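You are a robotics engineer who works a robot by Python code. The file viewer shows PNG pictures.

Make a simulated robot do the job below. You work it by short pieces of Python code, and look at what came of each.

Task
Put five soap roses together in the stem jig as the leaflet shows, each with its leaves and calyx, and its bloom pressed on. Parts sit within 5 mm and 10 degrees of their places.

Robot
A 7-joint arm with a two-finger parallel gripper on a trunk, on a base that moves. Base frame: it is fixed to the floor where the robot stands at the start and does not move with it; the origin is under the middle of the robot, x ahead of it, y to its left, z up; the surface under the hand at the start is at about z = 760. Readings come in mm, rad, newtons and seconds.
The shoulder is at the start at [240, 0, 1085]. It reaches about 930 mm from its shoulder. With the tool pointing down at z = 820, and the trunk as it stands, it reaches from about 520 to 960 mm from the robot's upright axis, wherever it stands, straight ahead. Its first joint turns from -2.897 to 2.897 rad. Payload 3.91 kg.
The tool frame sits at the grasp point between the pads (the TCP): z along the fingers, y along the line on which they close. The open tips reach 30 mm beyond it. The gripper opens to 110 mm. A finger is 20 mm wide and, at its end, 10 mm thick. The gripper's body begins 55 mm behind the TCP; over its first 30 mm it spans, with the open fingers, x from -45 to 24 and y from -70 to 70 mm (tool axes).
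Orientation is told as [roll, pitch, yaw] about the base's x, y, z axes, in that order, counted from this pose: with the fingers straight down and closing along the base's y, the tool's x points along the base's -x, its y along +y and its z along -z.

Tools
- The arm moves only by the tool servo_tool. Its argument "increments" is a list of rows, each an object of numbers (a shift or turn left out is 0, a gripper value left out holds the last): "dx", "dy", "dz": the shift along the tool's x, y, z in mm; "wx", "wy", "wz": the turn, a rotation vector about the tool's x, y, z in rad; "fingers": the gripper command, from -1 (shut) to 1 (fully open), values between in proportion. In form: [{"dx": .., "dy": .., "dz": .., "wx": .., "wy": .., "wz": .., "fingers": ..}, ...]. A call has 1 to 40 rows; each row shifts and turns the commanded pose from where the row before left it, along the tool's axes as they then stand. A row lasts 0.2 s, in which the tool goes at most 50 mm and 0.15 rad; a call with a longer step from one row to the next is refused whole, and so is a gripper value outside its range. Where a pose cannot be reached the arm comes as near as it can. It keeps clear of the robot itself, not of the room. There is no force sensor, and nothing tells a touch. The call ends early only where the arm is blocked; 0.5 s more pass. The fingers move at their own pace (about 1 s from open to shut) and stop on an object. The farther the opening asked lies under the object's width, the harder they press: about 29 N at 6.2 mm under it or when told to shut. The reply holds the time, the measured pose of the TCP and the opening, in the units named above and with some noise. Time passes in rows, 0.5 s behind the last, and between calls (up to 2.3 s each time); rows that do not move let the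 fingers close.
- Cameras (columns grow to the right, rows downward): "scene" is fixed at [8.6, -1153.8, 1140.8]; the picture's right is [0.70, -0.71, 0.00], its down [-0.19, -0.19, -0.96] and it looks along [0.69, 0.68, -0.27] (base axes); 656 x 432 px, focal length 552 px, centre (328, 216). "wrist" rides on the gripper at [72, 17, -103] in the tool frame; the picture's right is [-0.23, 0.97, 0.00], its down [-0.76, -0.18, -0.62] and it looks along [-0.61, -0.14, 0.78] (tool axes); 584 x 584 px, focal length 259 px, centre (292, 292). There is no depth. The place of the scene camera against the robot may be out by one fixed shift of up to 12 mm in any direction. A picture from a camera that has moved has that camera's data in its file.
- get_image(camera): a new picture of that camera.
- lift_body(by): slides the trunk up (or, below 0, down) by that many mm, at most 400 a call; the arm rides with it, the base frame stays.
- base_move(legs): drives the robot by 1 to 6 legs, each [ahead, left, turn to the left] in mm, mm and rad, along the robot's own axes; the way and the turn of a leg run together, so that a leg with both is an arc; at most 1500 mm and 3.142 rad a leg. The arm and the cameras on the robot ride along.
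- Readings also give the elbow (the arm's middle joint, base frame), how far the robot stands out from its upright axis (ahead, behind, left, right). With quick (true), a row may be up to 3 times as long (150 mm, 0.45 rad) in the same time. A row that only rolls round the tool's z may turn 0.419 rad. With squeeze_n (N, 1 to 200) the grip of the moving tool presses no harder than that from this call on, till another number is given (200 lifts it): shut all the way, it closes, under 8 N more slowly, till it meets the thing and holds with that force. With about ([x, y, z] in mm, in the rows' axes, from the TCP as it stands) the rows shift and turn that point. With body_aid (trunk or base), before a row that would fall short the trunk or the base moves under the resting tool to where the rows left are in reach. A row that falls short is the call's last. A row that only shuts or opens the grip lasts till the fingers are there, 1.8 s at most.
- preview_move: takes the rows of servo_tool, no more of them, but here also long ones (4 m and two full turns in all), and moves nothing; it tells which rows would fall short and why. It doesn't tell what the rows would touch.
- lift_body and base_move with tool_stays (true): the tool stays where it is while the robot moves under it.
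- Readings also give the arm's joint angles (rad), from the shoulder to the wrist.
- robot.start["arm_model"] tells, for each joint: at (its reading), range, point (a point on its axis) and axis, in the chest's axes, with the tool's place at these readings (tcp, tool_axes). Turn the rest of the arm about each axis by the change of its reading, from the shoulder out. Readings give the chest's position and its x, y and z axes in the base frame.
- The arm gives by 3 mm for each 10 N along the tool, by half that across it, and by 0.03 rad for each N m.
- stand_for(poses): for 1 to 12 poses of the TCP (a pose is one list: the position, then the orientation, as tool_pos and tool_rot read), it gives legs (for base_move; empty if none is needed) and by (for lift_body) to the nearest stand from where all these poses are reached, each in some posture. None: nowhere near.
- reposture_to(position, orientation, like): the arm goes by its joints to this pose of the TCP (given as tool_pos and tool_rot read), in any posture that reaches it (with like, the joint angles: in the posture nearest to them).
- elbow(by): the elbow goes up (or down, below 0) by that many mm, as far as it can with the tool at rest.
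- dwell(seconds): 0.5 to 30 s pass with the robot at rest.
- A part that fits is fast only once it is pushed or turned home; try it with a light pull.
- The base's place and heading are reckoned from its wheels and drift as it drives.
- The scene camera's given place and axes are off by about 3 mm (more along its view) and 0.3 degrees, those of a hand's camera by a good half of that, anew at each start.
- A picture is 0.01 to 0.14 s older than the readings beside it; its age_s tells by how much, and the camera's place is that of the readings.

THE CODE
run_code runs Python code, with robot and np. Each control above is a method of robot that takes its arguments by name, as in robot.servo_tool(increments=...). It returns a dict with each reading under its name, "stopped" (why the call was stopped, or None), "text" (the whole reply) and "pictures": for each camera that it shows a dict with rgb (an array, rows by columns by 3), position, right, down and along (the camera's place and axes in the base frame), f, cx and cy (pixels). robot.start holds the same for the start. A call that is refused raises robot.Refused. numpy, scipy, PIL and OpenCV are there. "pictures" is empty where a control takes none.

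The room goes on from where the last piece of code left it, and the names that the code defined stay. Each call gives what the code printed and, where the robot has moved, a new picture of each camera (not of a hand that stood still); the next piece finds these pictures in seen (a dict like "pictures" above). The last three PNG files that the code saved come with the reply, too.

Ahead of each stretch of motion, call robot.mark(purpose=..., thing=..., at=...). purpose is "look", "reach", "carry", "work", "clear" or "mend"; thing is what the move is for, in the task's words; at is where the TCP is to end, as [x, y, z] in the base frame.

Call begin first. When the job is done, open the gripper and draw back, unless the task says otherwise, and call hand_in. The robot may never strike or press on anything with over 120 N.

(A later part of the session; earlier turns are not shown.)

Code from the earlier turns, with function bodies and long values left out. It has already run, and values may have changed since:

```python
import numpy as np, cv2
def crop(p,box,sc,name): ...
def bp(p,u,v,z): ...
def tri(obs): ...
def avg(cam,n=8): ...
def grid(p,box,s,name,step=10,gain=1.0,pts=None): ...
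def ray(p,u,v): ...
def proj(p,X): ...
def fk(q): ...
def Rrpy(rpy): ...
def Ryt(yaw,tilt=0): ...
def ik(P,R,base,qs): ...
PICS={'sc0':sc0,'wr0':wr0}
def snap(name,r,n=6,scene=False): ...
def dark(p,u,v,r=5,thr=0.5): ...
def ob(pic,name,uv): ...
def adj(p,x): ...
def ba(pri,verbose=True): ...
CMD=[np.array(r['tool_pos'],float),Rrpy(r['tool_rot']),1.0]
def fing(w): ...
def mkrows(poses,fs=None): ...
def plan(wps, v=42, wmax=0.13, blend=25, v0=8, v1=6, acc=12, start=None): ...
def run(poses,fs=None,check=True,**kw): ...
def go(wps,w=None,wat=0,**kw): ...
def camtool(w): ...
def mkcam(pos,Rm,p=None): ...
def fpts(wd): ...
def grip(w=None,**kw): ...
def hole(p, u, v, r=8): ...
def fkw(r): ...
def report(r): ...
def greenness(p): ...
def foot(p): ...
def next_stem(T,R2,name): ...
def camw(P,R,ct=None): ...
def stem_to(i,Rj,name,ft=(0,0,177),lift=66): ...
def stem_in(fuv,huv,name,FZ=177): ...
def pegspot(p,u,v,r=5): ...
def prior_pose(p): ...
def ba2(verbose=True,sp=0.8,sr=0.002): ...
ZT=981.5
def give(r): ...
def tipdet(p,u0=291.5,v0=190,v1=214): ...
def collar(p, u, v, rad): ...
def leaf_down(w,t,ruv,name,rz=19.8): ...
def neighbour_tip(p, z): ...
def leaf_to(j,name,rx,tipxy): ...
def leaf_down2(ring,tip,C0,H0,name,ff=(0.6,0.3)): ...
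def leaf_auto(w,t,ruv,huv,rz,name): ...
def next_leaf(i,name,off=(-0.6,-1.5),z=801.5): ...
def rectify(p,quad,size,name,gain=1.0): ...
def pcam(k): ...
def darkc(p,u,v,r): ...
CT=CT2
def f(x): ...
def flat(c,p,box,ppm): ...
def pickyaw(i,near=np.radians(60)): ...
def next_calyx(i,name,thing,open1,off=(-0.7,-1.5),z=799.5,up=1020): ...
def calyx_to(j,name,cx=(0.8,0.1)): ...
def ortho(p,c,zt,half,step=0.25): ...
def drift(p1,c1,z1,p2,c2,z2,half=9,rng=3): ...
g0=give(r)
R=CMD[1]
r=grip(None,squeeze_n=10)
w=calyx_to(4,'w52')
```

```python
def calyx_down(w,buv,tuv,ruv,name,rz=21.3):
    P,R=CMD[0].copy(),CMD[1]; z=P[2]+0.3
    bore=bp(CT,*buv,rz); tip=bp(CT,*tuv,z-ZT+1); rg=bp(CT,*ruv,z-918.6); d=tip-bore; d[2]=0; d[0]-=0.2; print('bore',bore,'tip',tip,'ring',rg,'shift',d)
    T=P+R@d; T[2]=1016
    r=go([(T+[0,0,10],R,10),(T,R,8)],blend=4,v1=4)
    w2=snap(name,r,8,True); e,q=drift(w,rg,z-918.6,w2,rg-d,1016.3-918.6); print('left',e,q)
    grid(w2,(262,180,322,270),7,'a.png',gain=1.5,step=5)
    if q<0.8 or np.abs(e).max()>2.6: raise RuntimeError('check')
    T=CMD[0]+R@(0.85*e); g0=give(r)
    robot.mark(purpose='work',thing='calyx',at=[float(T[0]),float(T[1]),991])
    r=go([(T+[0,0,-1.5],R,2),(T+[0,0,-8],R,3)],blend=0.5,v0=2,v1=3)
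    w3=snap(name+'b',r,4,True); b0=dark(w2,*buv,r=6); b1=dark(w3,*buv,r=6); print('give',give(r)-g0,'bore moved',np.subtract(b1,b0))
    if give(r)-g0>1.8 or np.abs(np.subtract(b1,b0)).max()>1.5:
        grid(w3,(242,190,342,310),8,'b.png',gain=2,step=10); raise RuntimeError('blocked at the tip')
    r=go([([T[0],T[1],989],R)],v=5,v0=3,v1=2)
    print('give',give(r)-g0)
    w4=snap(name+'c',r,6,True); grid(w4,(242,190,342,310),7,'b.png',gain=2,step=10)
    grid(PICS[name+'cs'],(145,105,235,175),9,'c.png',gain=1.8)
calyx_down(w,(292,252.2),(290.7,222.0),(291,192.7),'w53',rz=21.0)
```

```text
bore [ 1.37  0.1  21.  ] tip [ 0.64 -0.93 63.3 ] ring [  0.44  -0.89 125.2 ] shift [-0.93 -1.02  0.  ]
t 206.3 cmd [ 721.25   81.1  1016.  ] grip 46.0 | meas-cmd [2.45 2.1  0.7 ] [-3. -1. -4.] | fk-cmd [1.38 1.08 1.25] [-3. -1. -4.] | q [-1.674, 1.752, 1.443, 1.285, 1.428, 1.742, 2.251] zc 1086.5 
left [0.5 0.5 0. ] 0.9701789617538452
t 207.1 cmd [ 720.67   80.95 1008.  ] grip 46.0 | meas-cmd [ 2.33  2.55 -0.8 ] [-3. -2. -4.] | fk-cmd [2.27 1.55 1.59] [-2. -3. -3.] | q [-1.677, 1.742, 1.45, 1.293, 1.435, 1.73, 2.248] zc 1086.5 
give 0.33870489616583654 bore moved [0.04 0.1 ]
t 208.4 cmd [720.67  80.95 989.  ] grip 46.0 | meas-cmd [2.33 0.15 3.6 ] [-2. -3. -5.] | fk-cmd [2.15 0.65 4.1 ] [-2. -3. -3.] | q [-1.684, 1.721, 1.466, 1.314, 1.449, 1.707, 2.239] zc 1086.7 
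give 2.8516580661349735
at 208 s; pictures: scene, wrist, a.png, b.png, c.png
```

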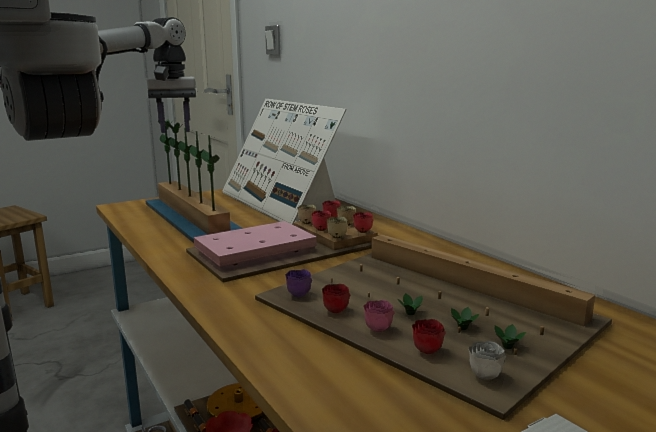

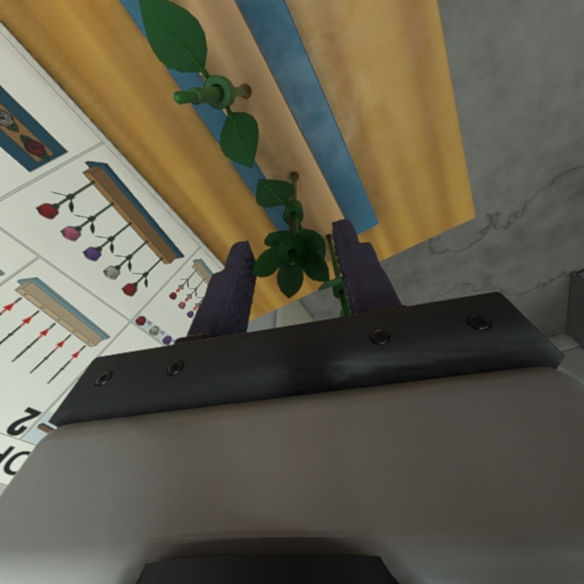

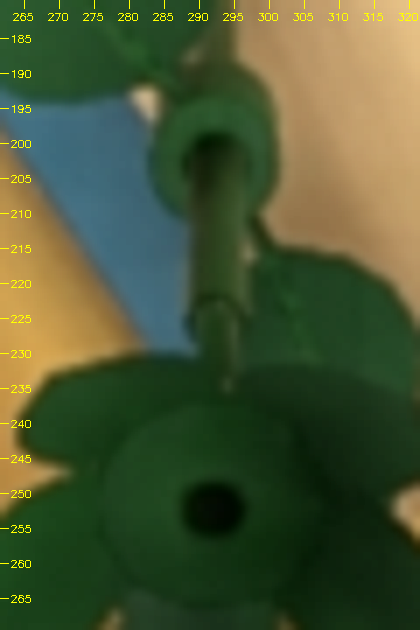

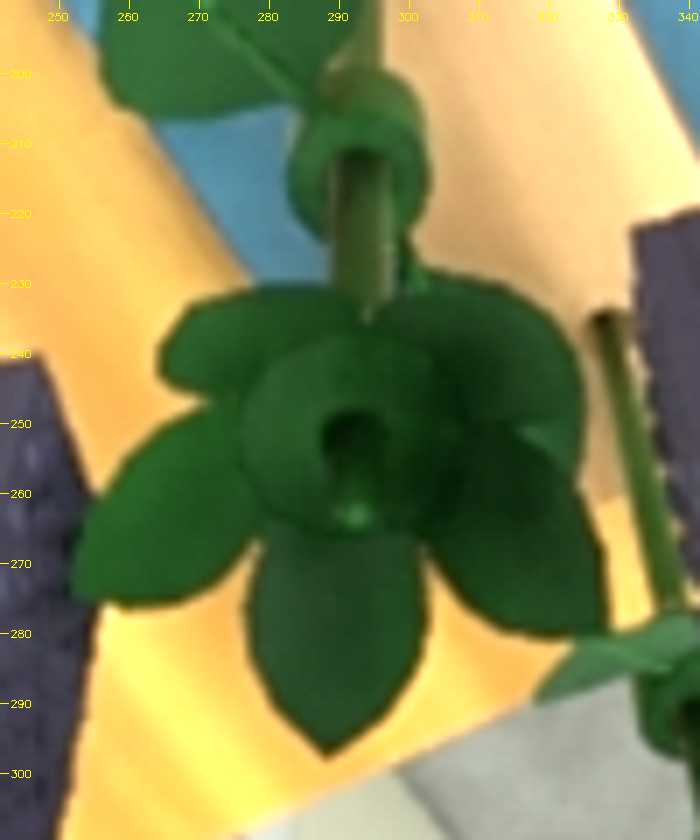

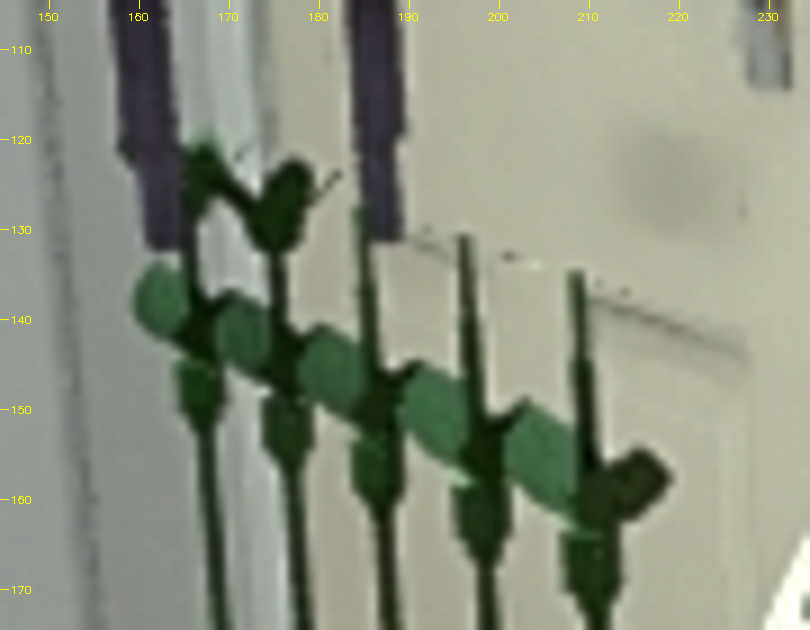

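```python
w=next_calyx(3,'w54','calyx',56,up=1022,off=(-0.4,-2.0))
```

```text
t 209.3 cmd [720.67  80.95 989.  ] grip 55.6 | meas-cmd [ 1.93  0.75 -0.4 ] [-2. -3. -5.] | fk-cmd [1.96 0.34 1.08] [-1. -3. -4.] | q [-1.686, 1.717, 1.468, 1.319, 1.452, 1.703, 2.238] zc 1086.5 
t 215.4 cmd [ 639.19 -707.97  799.5 ] grip 55.6 | meas-cmd [ 1.81  2.27 -0.3 ] [-0.  3.  3.] | fk-cmd [1.65 1.23 0.78] [-1.  1.  1.] | q [-0.274, 1.686, 1.88, 1.789, 1.52, 1.244, 0.07] zc 1088.1
at 215 s; pictures: scene, wrist, a.png, b.png, c.png
```

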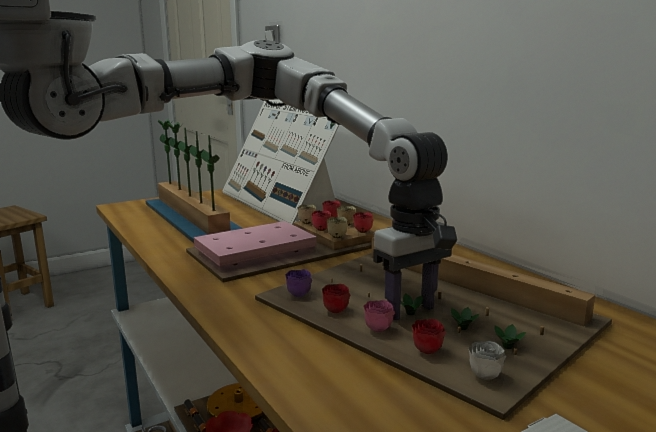

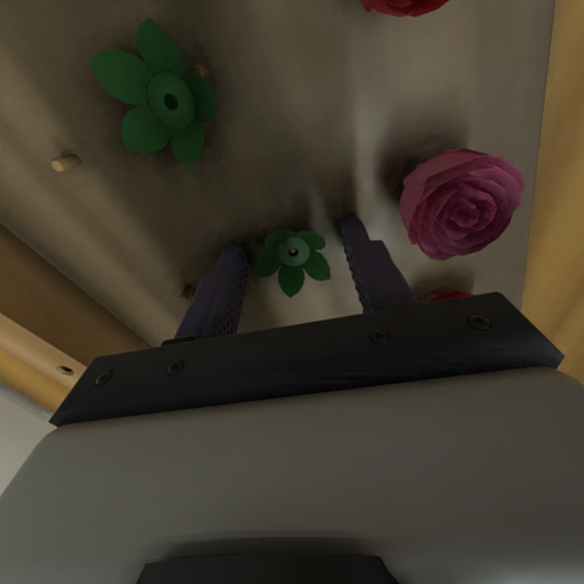

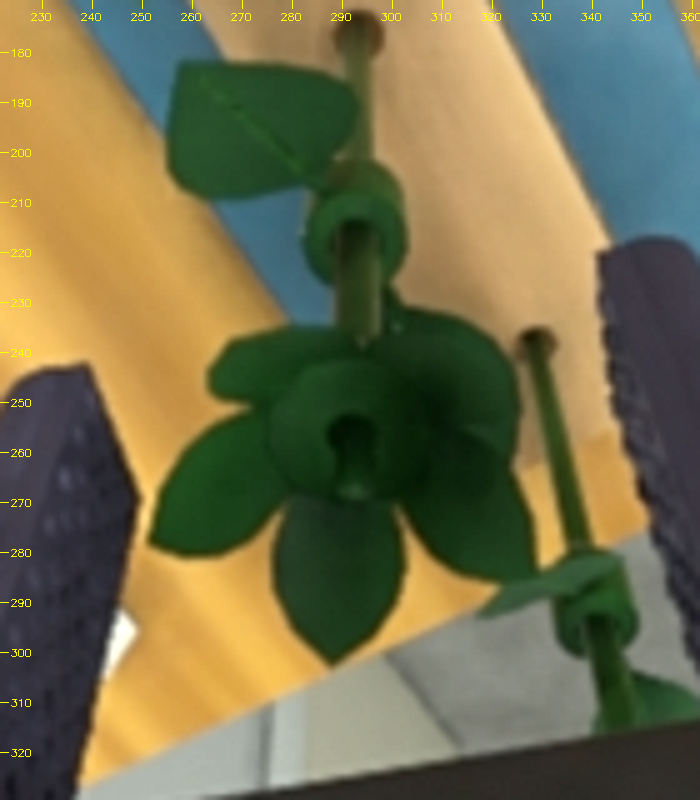

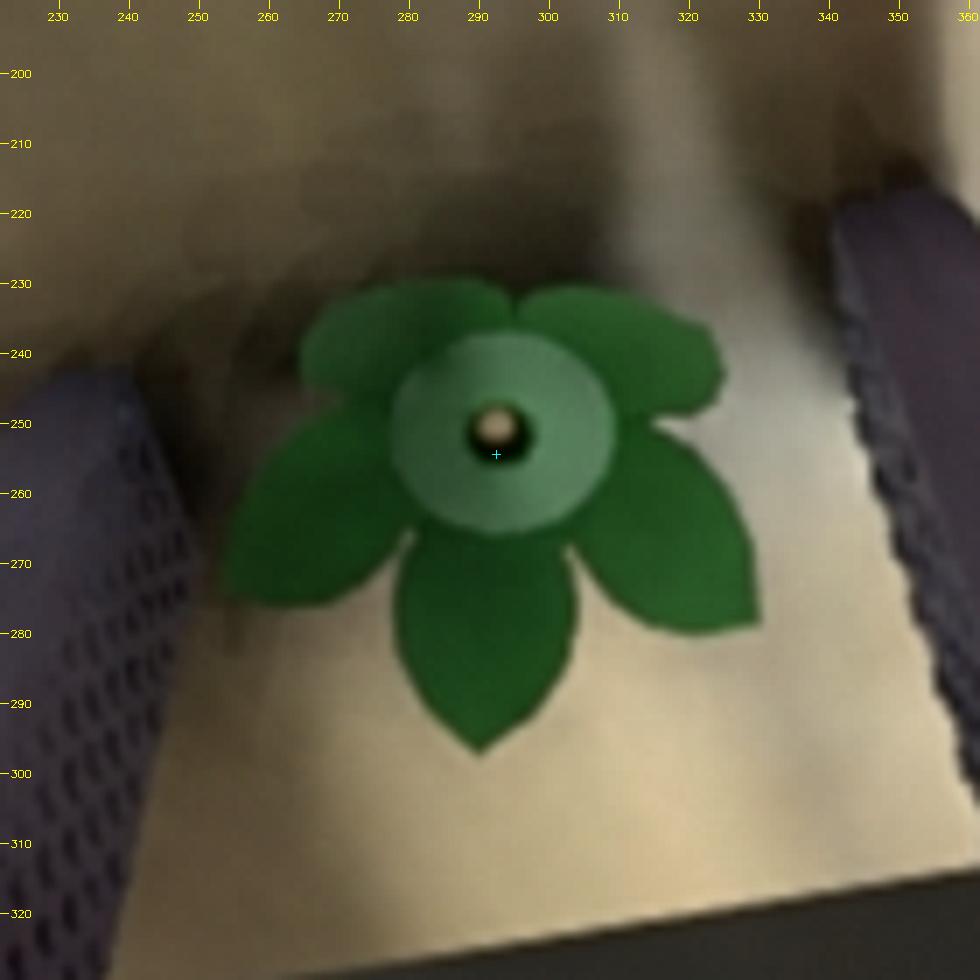

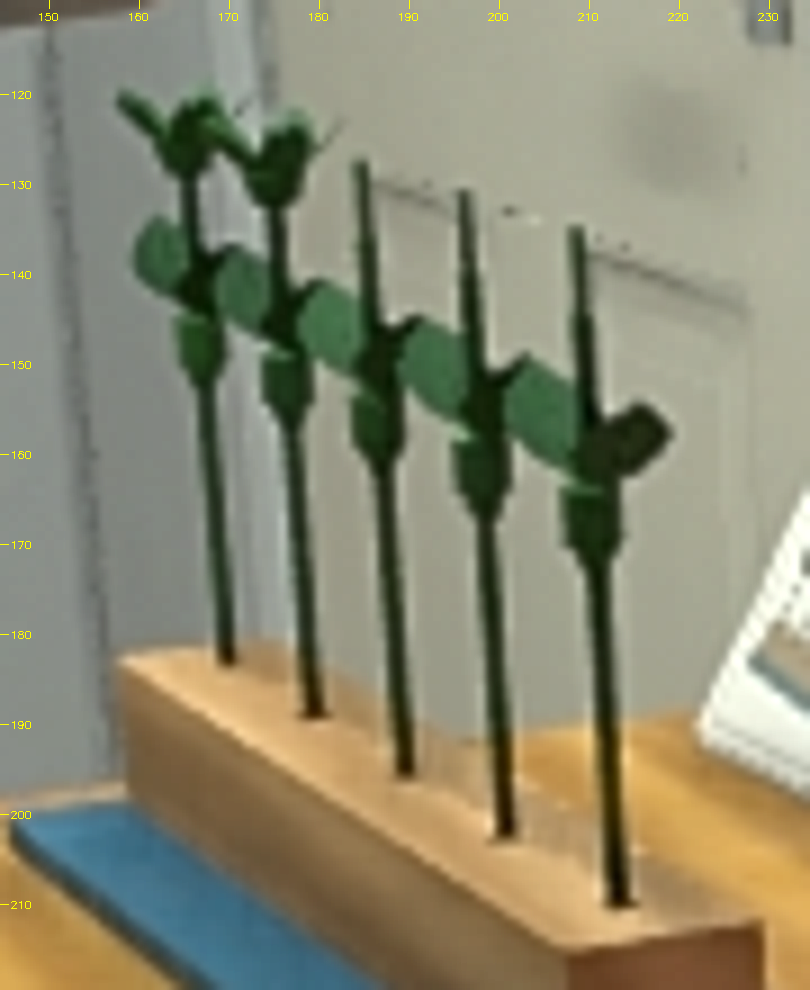

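```python
r=grip(None,squeeze_n=10)
assert 42<r['grip_width']<48
w=calyx_to(3,'w55',cx=(1.5,0.1))
```

```text
t 216.9 cmd [ 639.19 -707.97  799.5 ] grip 44.8 | meas-cmd [1.61 1.87 2.4 ] [-0.  3.  3.] | fk-cmd [1.21 0.64 1.53] [-3.  3.  1.] | q [-0.274, 1.686, 1.878, 1.789, 1.518, 1.244, 0.07] zc 1088.1 
t 222.1 cmd [ 701.96    3.63 1043.5 ] grip 44.8 | meas-cmd [ 1.44  2.67 -1.2 ] [-3. -3. -1.] | fk-cmd [ 0.96  1.9  -0.79] [-3. -2.  2.] | q [-1.749, 1.785, 1.367, 1.562, 1.351, 1.77, 2.023] zc 1084.9
at 222 s; pictures: scene, wrist, a.png, b.png
```

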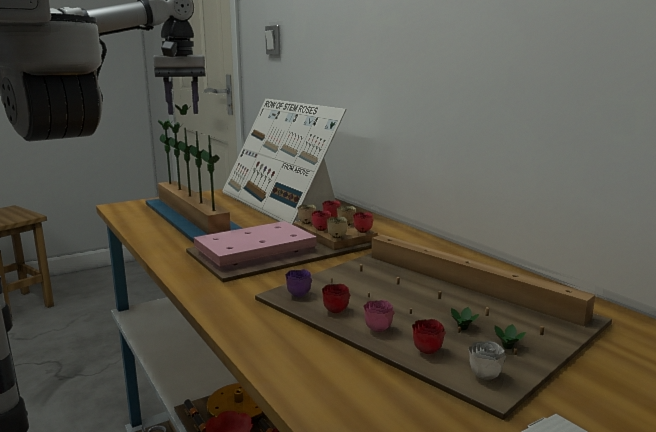

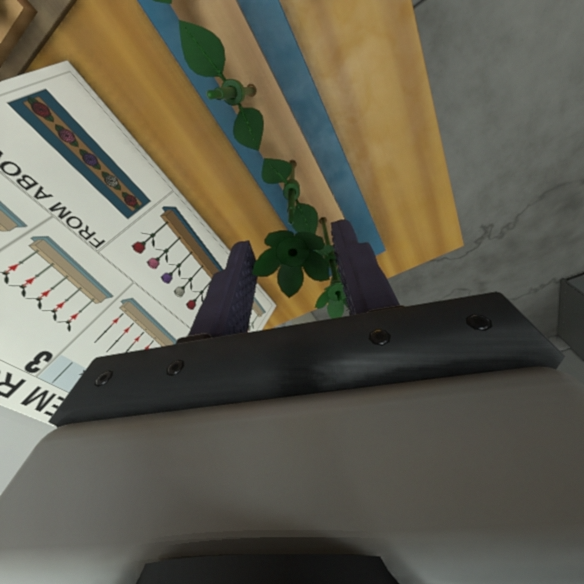

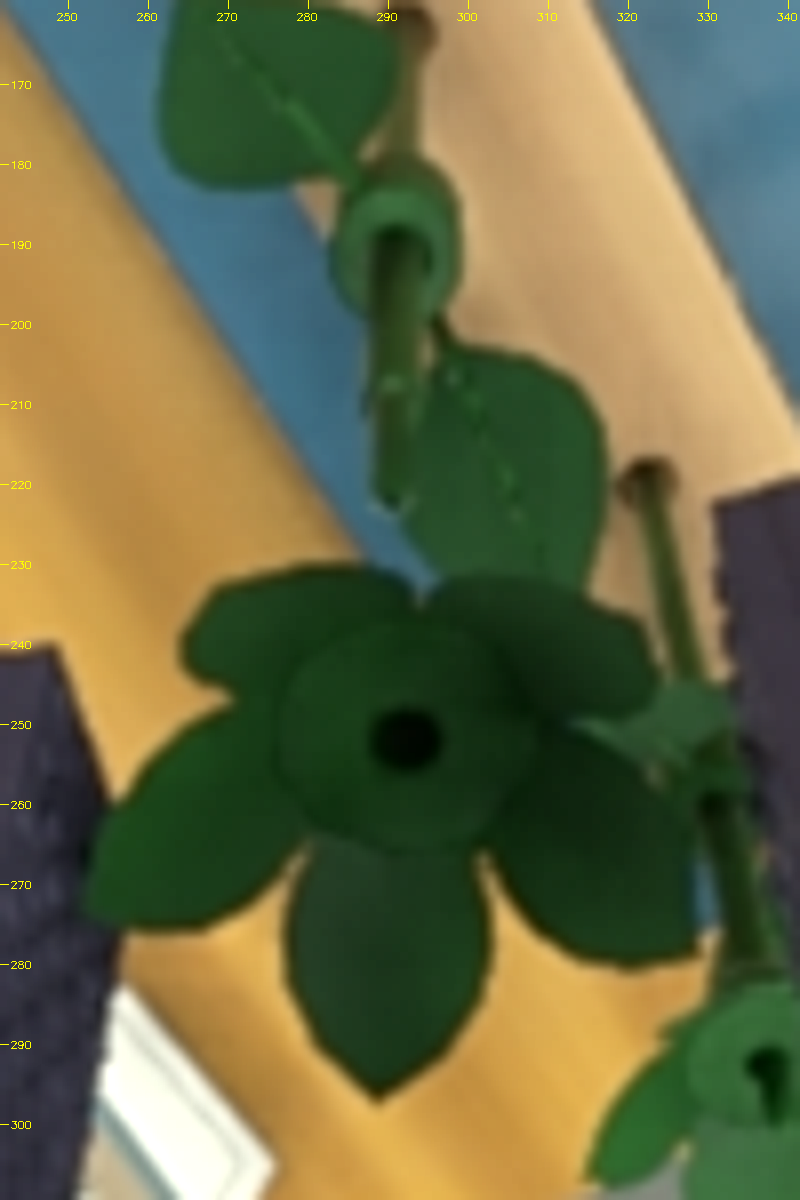

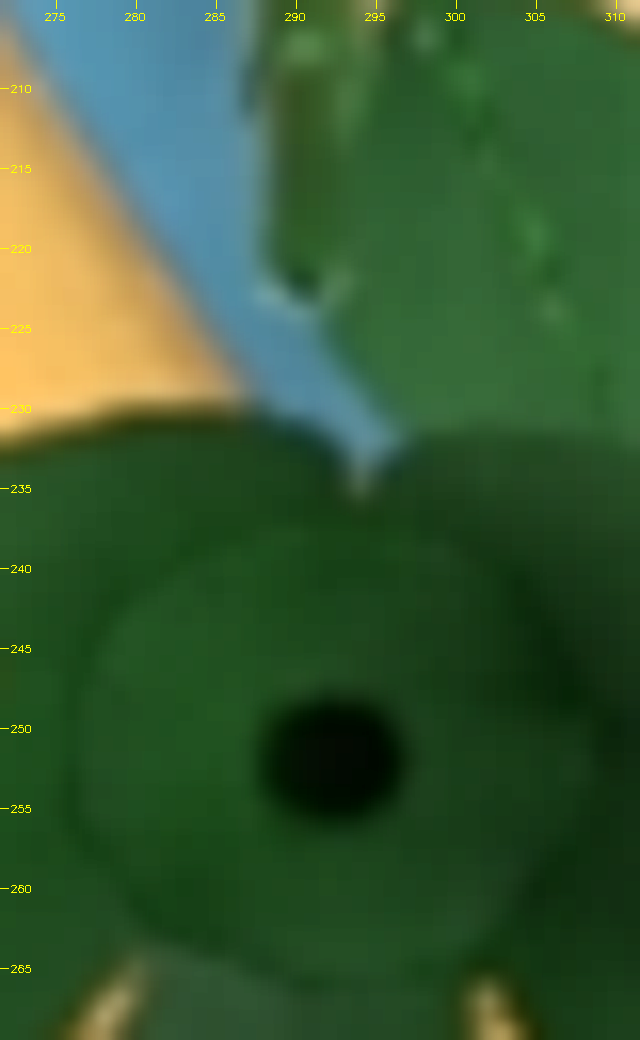

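```python
calyx_down(w,(292.3,251.9),(290.6,220.4),(291,191),'w56',rz=22.0)
```

```text
bore [ 0.96  0.17 22.  ] tip [ 1.77 -0.73 63.3 ] ring [  1.84  -0.56 125.2 ] shift [ 0.61 -0.9   0.  ]
t 223.3 cmd [ 702.42    2.64 1016.  ] grip 44.8 | meas-cmd [1.78 2.06 2.1 ] [-2. -3.  0.] | fk-cmd [1.9  1.77 0.3 ] [-0. -2.  3.] | q [-1.754, 1.751, 1.398, 1.593, 1.384, 1.735, 2.009] zc 1084.9 
left [1.   0.75 0.  ] 0.9729747176170349
t 224.4 cmd [ 701.43    2.24 1008.  ] grip 44.8 | meas-cmd [1.87 3.06 0.2 ] [-0. -4.  0.] | fk-cmd [ 1.29  1.96 -0.03] [-1. -2.  1.] | q [-1.761, 1.74, 1.407, 1.607, 1.393, 1.724, 2.007] zc 1084.9 
give -0.32263806266132633 bore moved [-0.05  0.03]
t 225.5 cmd [701.43   2.24 989.  ] grip 44.8 | meas-cmd [1.57 2.16 3.9 ] [-1. -5.  0.] | fk-cmd [1.66 0.97 3.19] [ 0. -4.  3.] | q [-1.765, 1.719, 1.426, 1.625, 1.414, 1.702, 1.998] zc 1085.1 
give 2.898007429884956
at 226 s; pictures: scene, wrist, a.png, b.png, c.png
```

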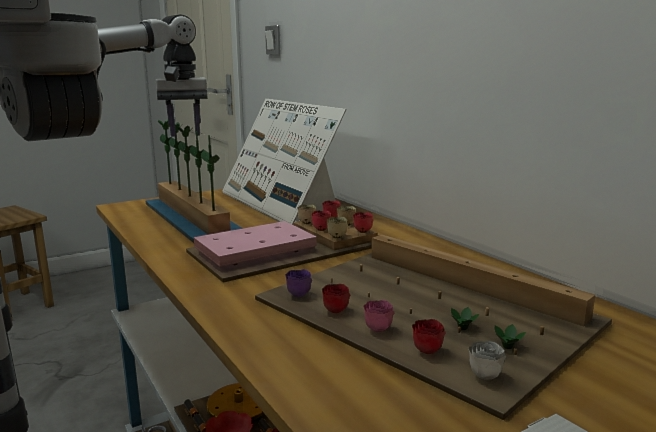

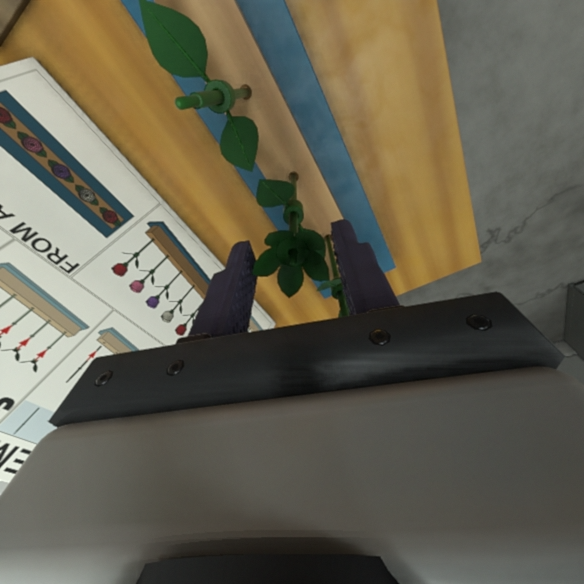

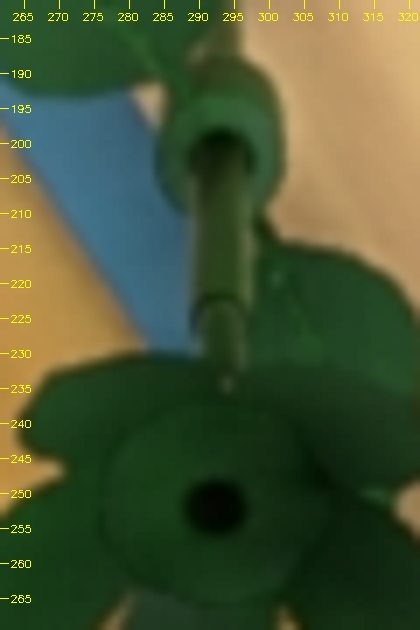

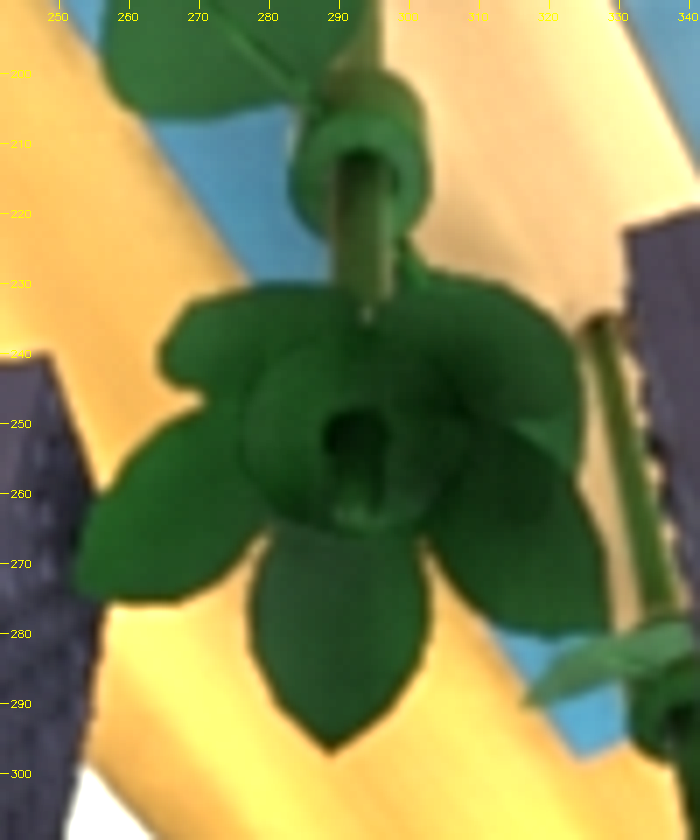

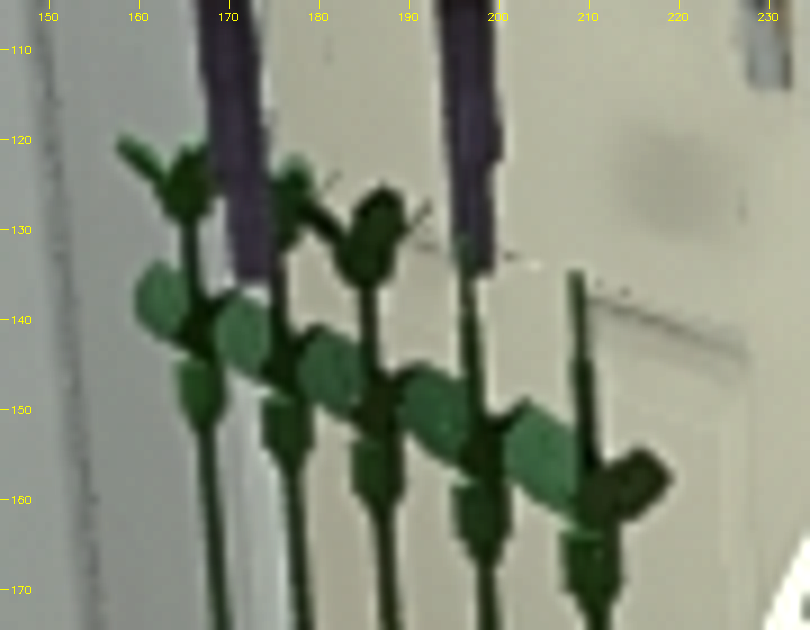

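```python
w=next_calyx(4,'w57','calyx',56,up=1022,off=(-0.6,-1.8))
```

```text
t 226.4 cmd [701.43   2.24 989.  ] grip 56.2 | meas-cmd [ 1.67  1.56 -0.1 ] [-1. -5.  0.] | fk-cmd [1.29 0.52 0.39] [-2. -6.  2.] | q [-1.768, 1.716, 1.429, 1.63, 1.415, 1.696, 1.998] zc 1084.8 
t 232.7 cmd [ 653.44 -788.88  799.5 ] grip 56.2 | meas-cmd [1.46 2.08 1.1 ] [-0. -7. -5.] | fk-cmd [1.82 0.74 1.39] [ 0. -8. -3.] | q [-0.065, 1.632, 1.841, 1.504, 1.497, 1.307, 0.906] zc 1084.7
at 233 s; pictures: scene, wrist, a.png, b.png, c.png
```

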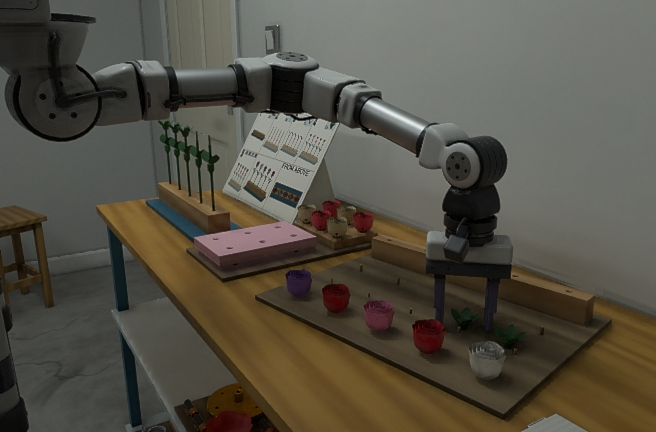

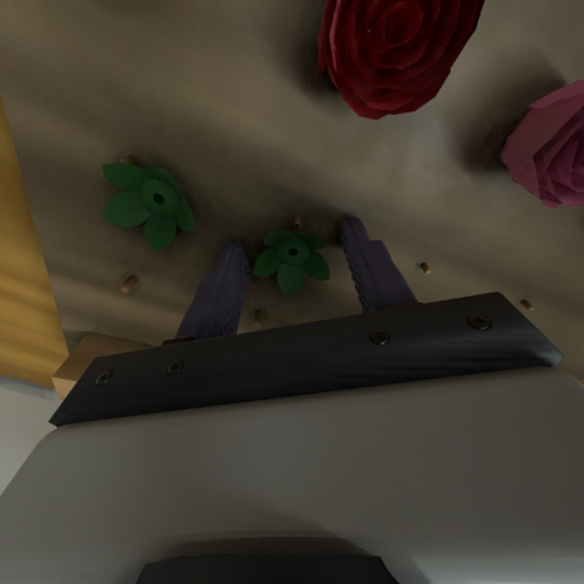

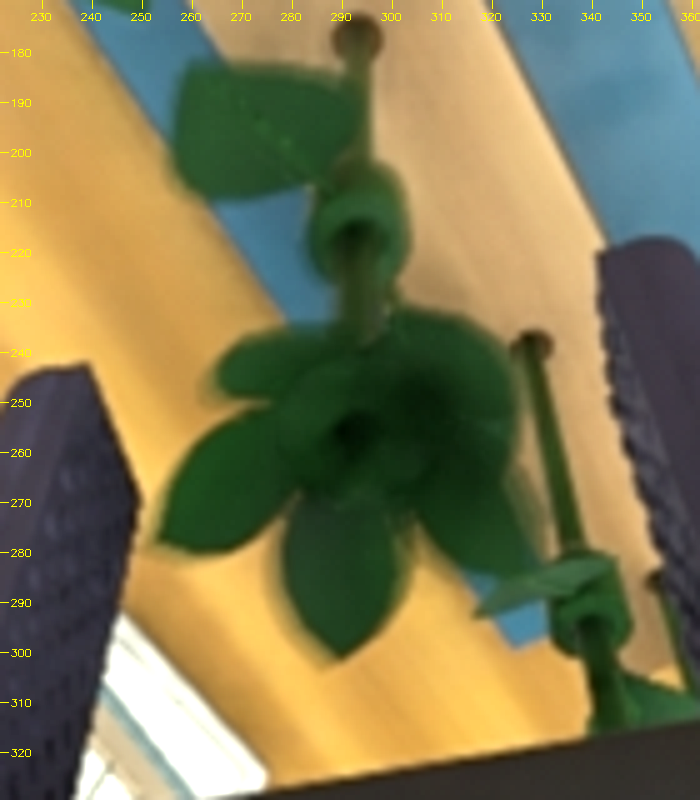

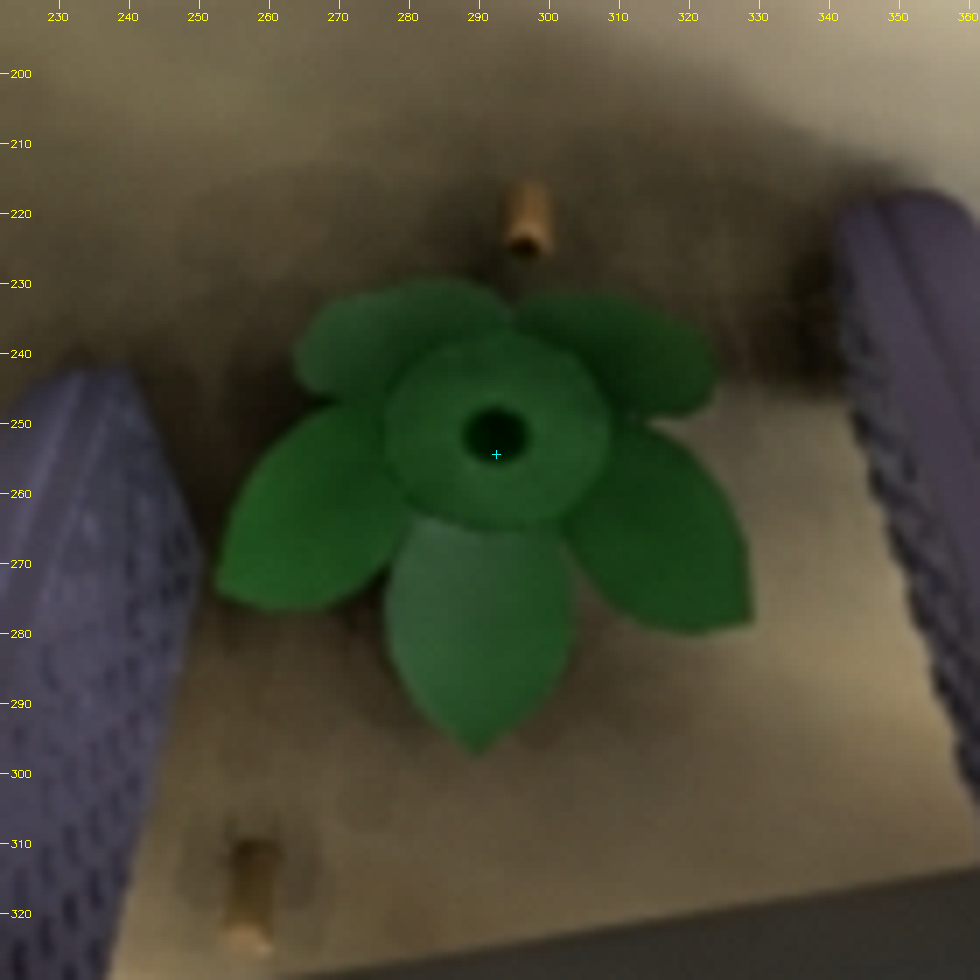

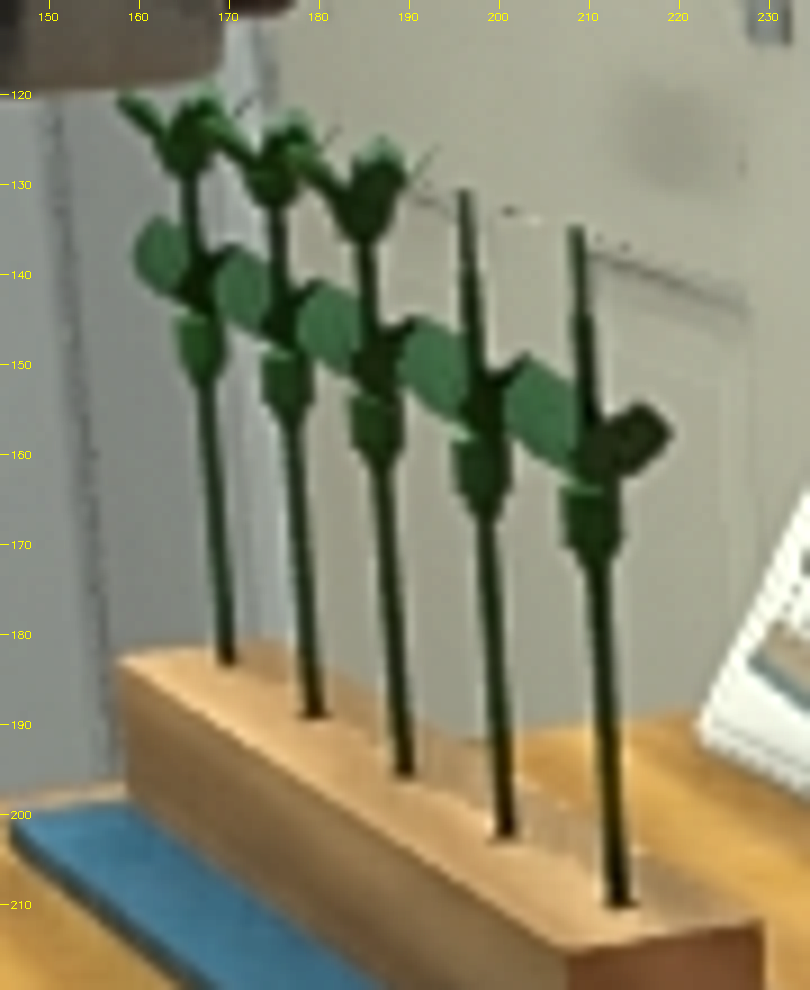

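```python
r=grip(None,squeeze_n=10)
assert 42<r['grip_width']<48
w=calyx_to(2,'w58',cx=(1.2,0.1))
```

```text
t 234.2 cmd [ 653.44 -788.88  799.5 ] grip 44.7 | meas-cmd [1.26 2.58 1.3 ] [-6.  1. -5.] | fk-cmd [1.38 1.56 1.45] [-7. -2. -4.] | q [-0.072, 1.63, 1.838, 1.51, 1.496, 1.302, 0.908] zc 1084.7 
t 239.5 cmd [ 685.    -75.02 1043.5 ] grip 44.4 | meas-cmd [2.5  2.42 1.3 ] [-7. -2. -4.] | fk-cmd [2.17 1.92 0.83] [-3. -0. -4.] | q [-1.768, 1.782, 1.312, 1.796, 1.299, 1.768, 1.803] zc 1084.9
at 239 s; pictures: scene, wrist, a.png, b.png
```

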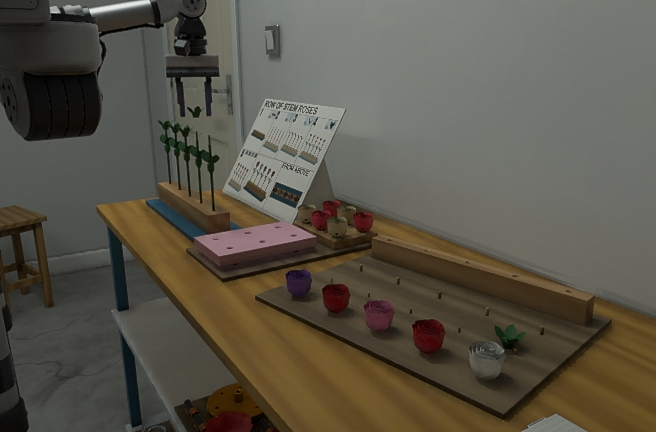

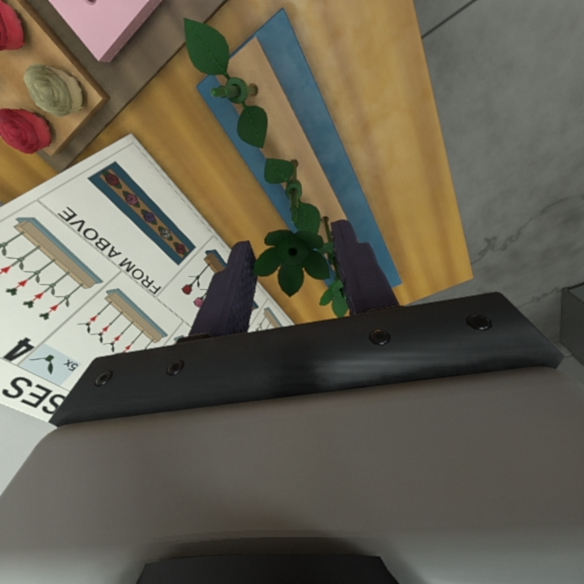

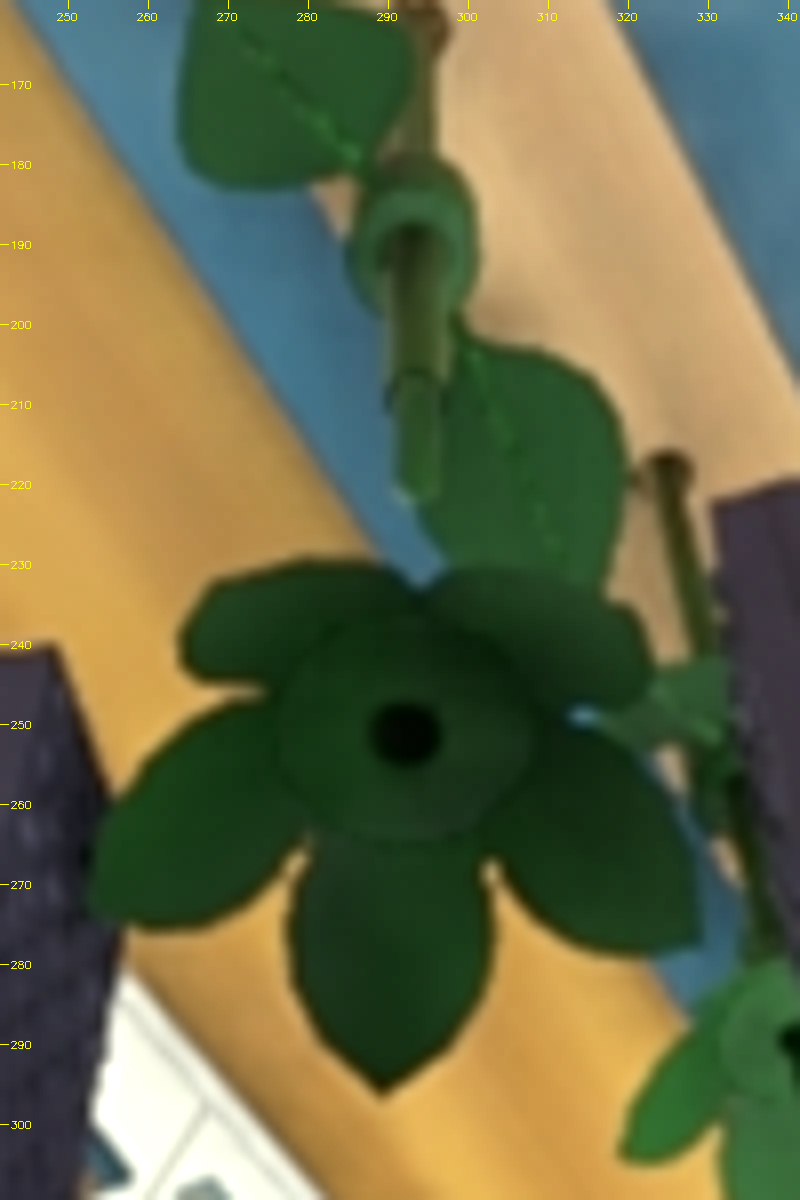

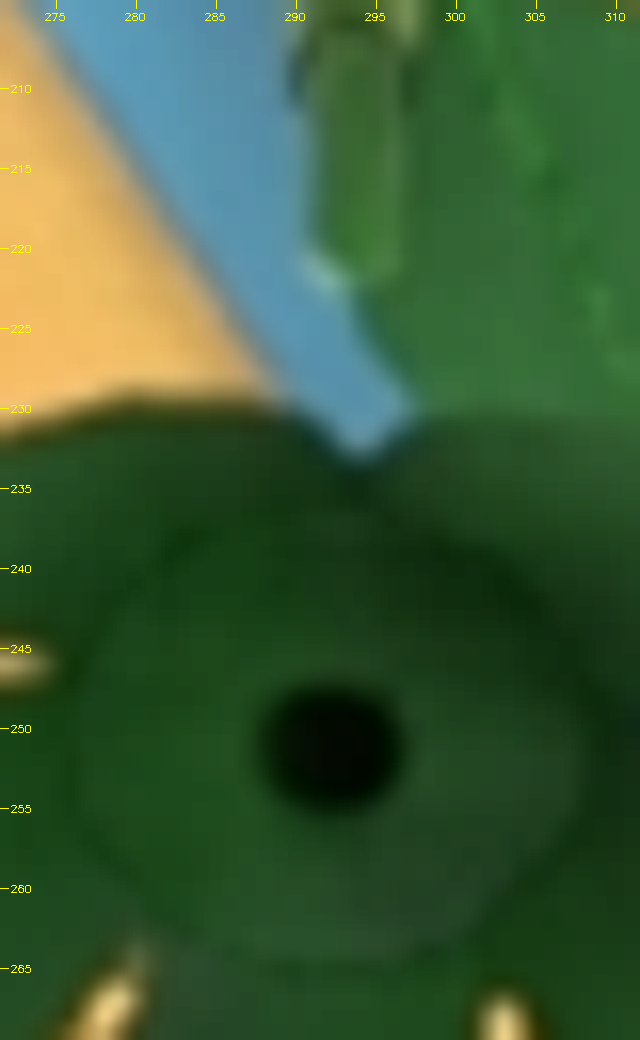

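```python
calyx_down(w,(292.2,251.2),(293.7,219.8),(293,190.8),'w59',rz=22.3)
```

```text
bore [ 1.23  0.18 22.3 ] tip [ 1.7  1.4 63.3] ring [  1.61   1.16 125.2 ] shift [0.27 1.22 0.  ]
t 240.6 cmd [ 683.81  -74.63 1016.  ] grip 44.4 | meas-cmd [1.69 1.43 0.7 ] [-6. -2. -4.] | fk-cmd [2.08 1.21 1.15] [-4. -1. -5.] | q [-1.782, 1.763, 1.36, 1.831, 1.325, 1.719, 1.799] zc 1084.0 
left [0.5  0.75 0.  ] 0.969563901424408
t 241.7 cmd [ 683.05  -74.66 1008.  ] grip 44.4 | meas-cmd [2.15 2.76 0.5 ] [-6. -2. -4.] | fk-cmd [1.76 1.15 1.47] [-4. -2. -5.] | q [-1.787, 1.752, 1.37, 1.843, 1.337, 1.709, 1.796] zc 1084.1 
give 0.31949554717300543 bore moved [-0.03 -0.04]
t 242.9 cmd [683.05 -74.66 989.  ] grip 44.5 | meas-cmd [2.35 1.66 3.4 ] [-2. -3. -4.] | fk-cmd [2.5  0.6  4.47] [-2. -4. -7.] | q [-1.789, 1.733, 1.395, 1.859, 1.363, 1.686, 1.792] zc 1084.0 
give 3.3230140730823905
at 243 s; pictures: scene, wrist, a.png, b.png, c.png
```

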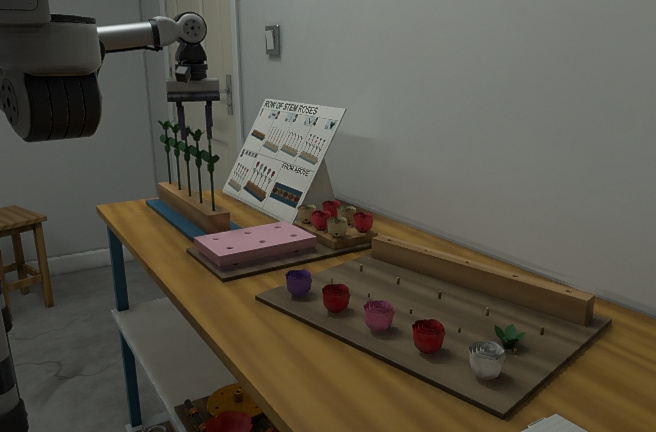

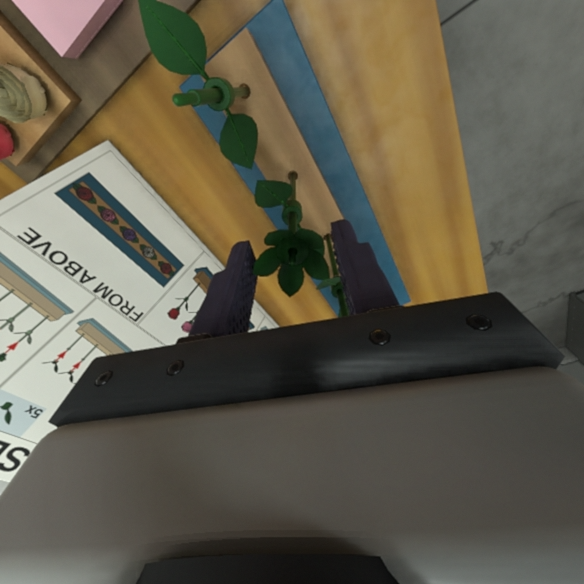

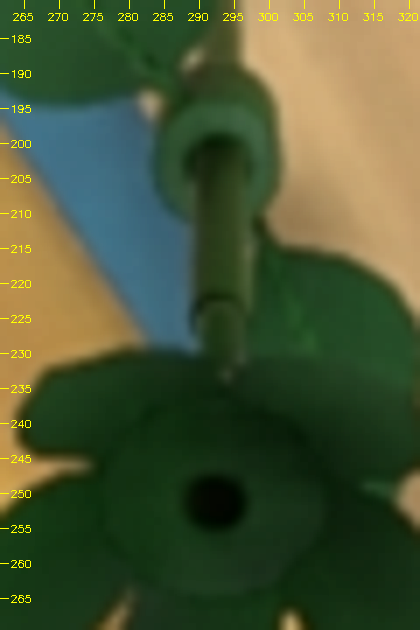

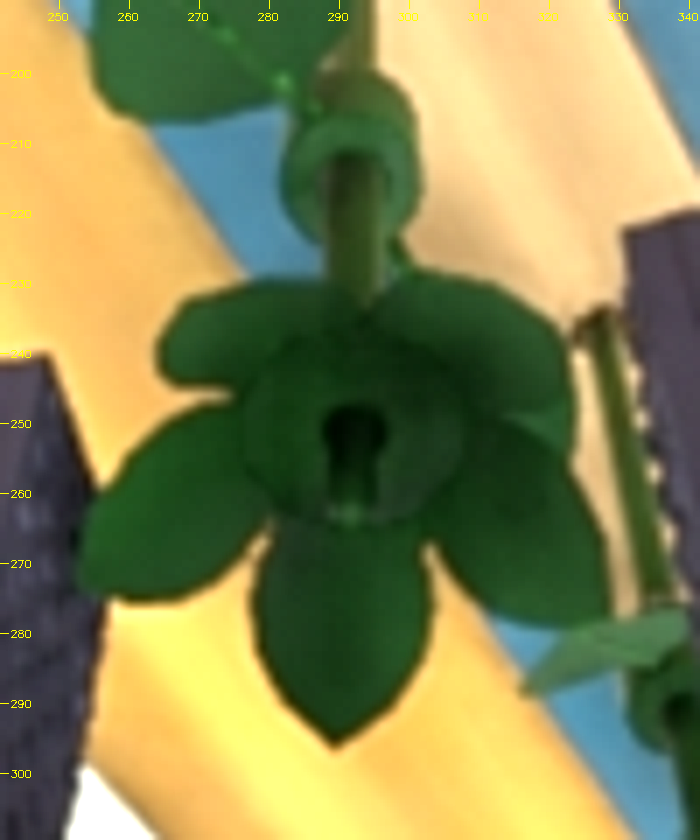

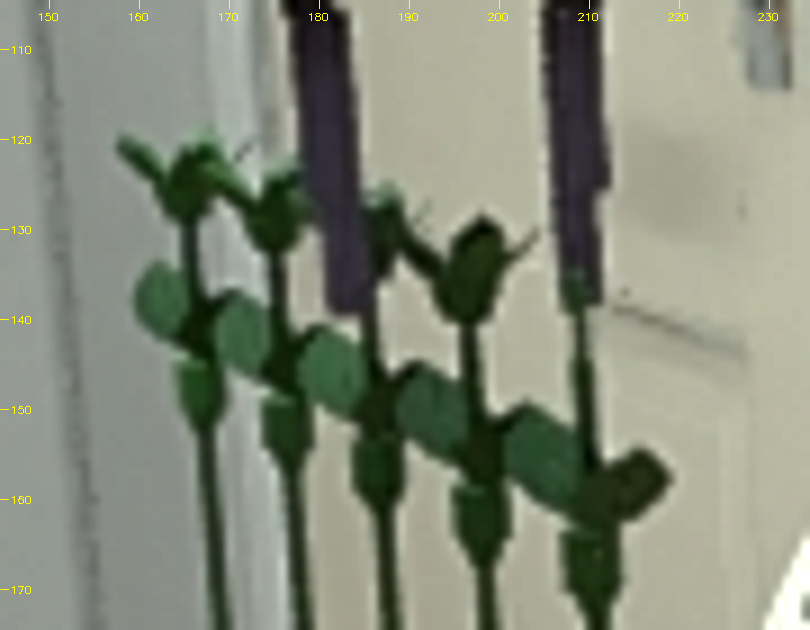

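```python
w=next_calyx(5,'w60','calyx',56,up=1022,off=(-0.8,-1.8))
```

```text
t 244.1 cmd [683.05 -74.66 989.  ] grip 55.7 | meas-cmd [2.55 2.46 0.9 ] [-2. -3. -4.] | fk-cmd [2.26 1.38 0.31] [-2. -5. -5.] | q [-1.791, 1.728, 1.401, 1.862, 1.37, 1.681, 1.791] zc 1083.7 
t 250.3 cmd [ 647.96 -859.87  799.5 ] grip 55.7 | meas-cmd [0.04 2.17 1.6 ] [ 2. -3. -2.] | fk-cmd [0.17 0.44 2.19] [-1. -7. -5.] | q [0.138, 1.599, 1.824, 1.244, 1.468, 1.34, 0.962] zc 1083.7
at 250 s; pictures: scene, wrist, a.png, b.png, c.png
```

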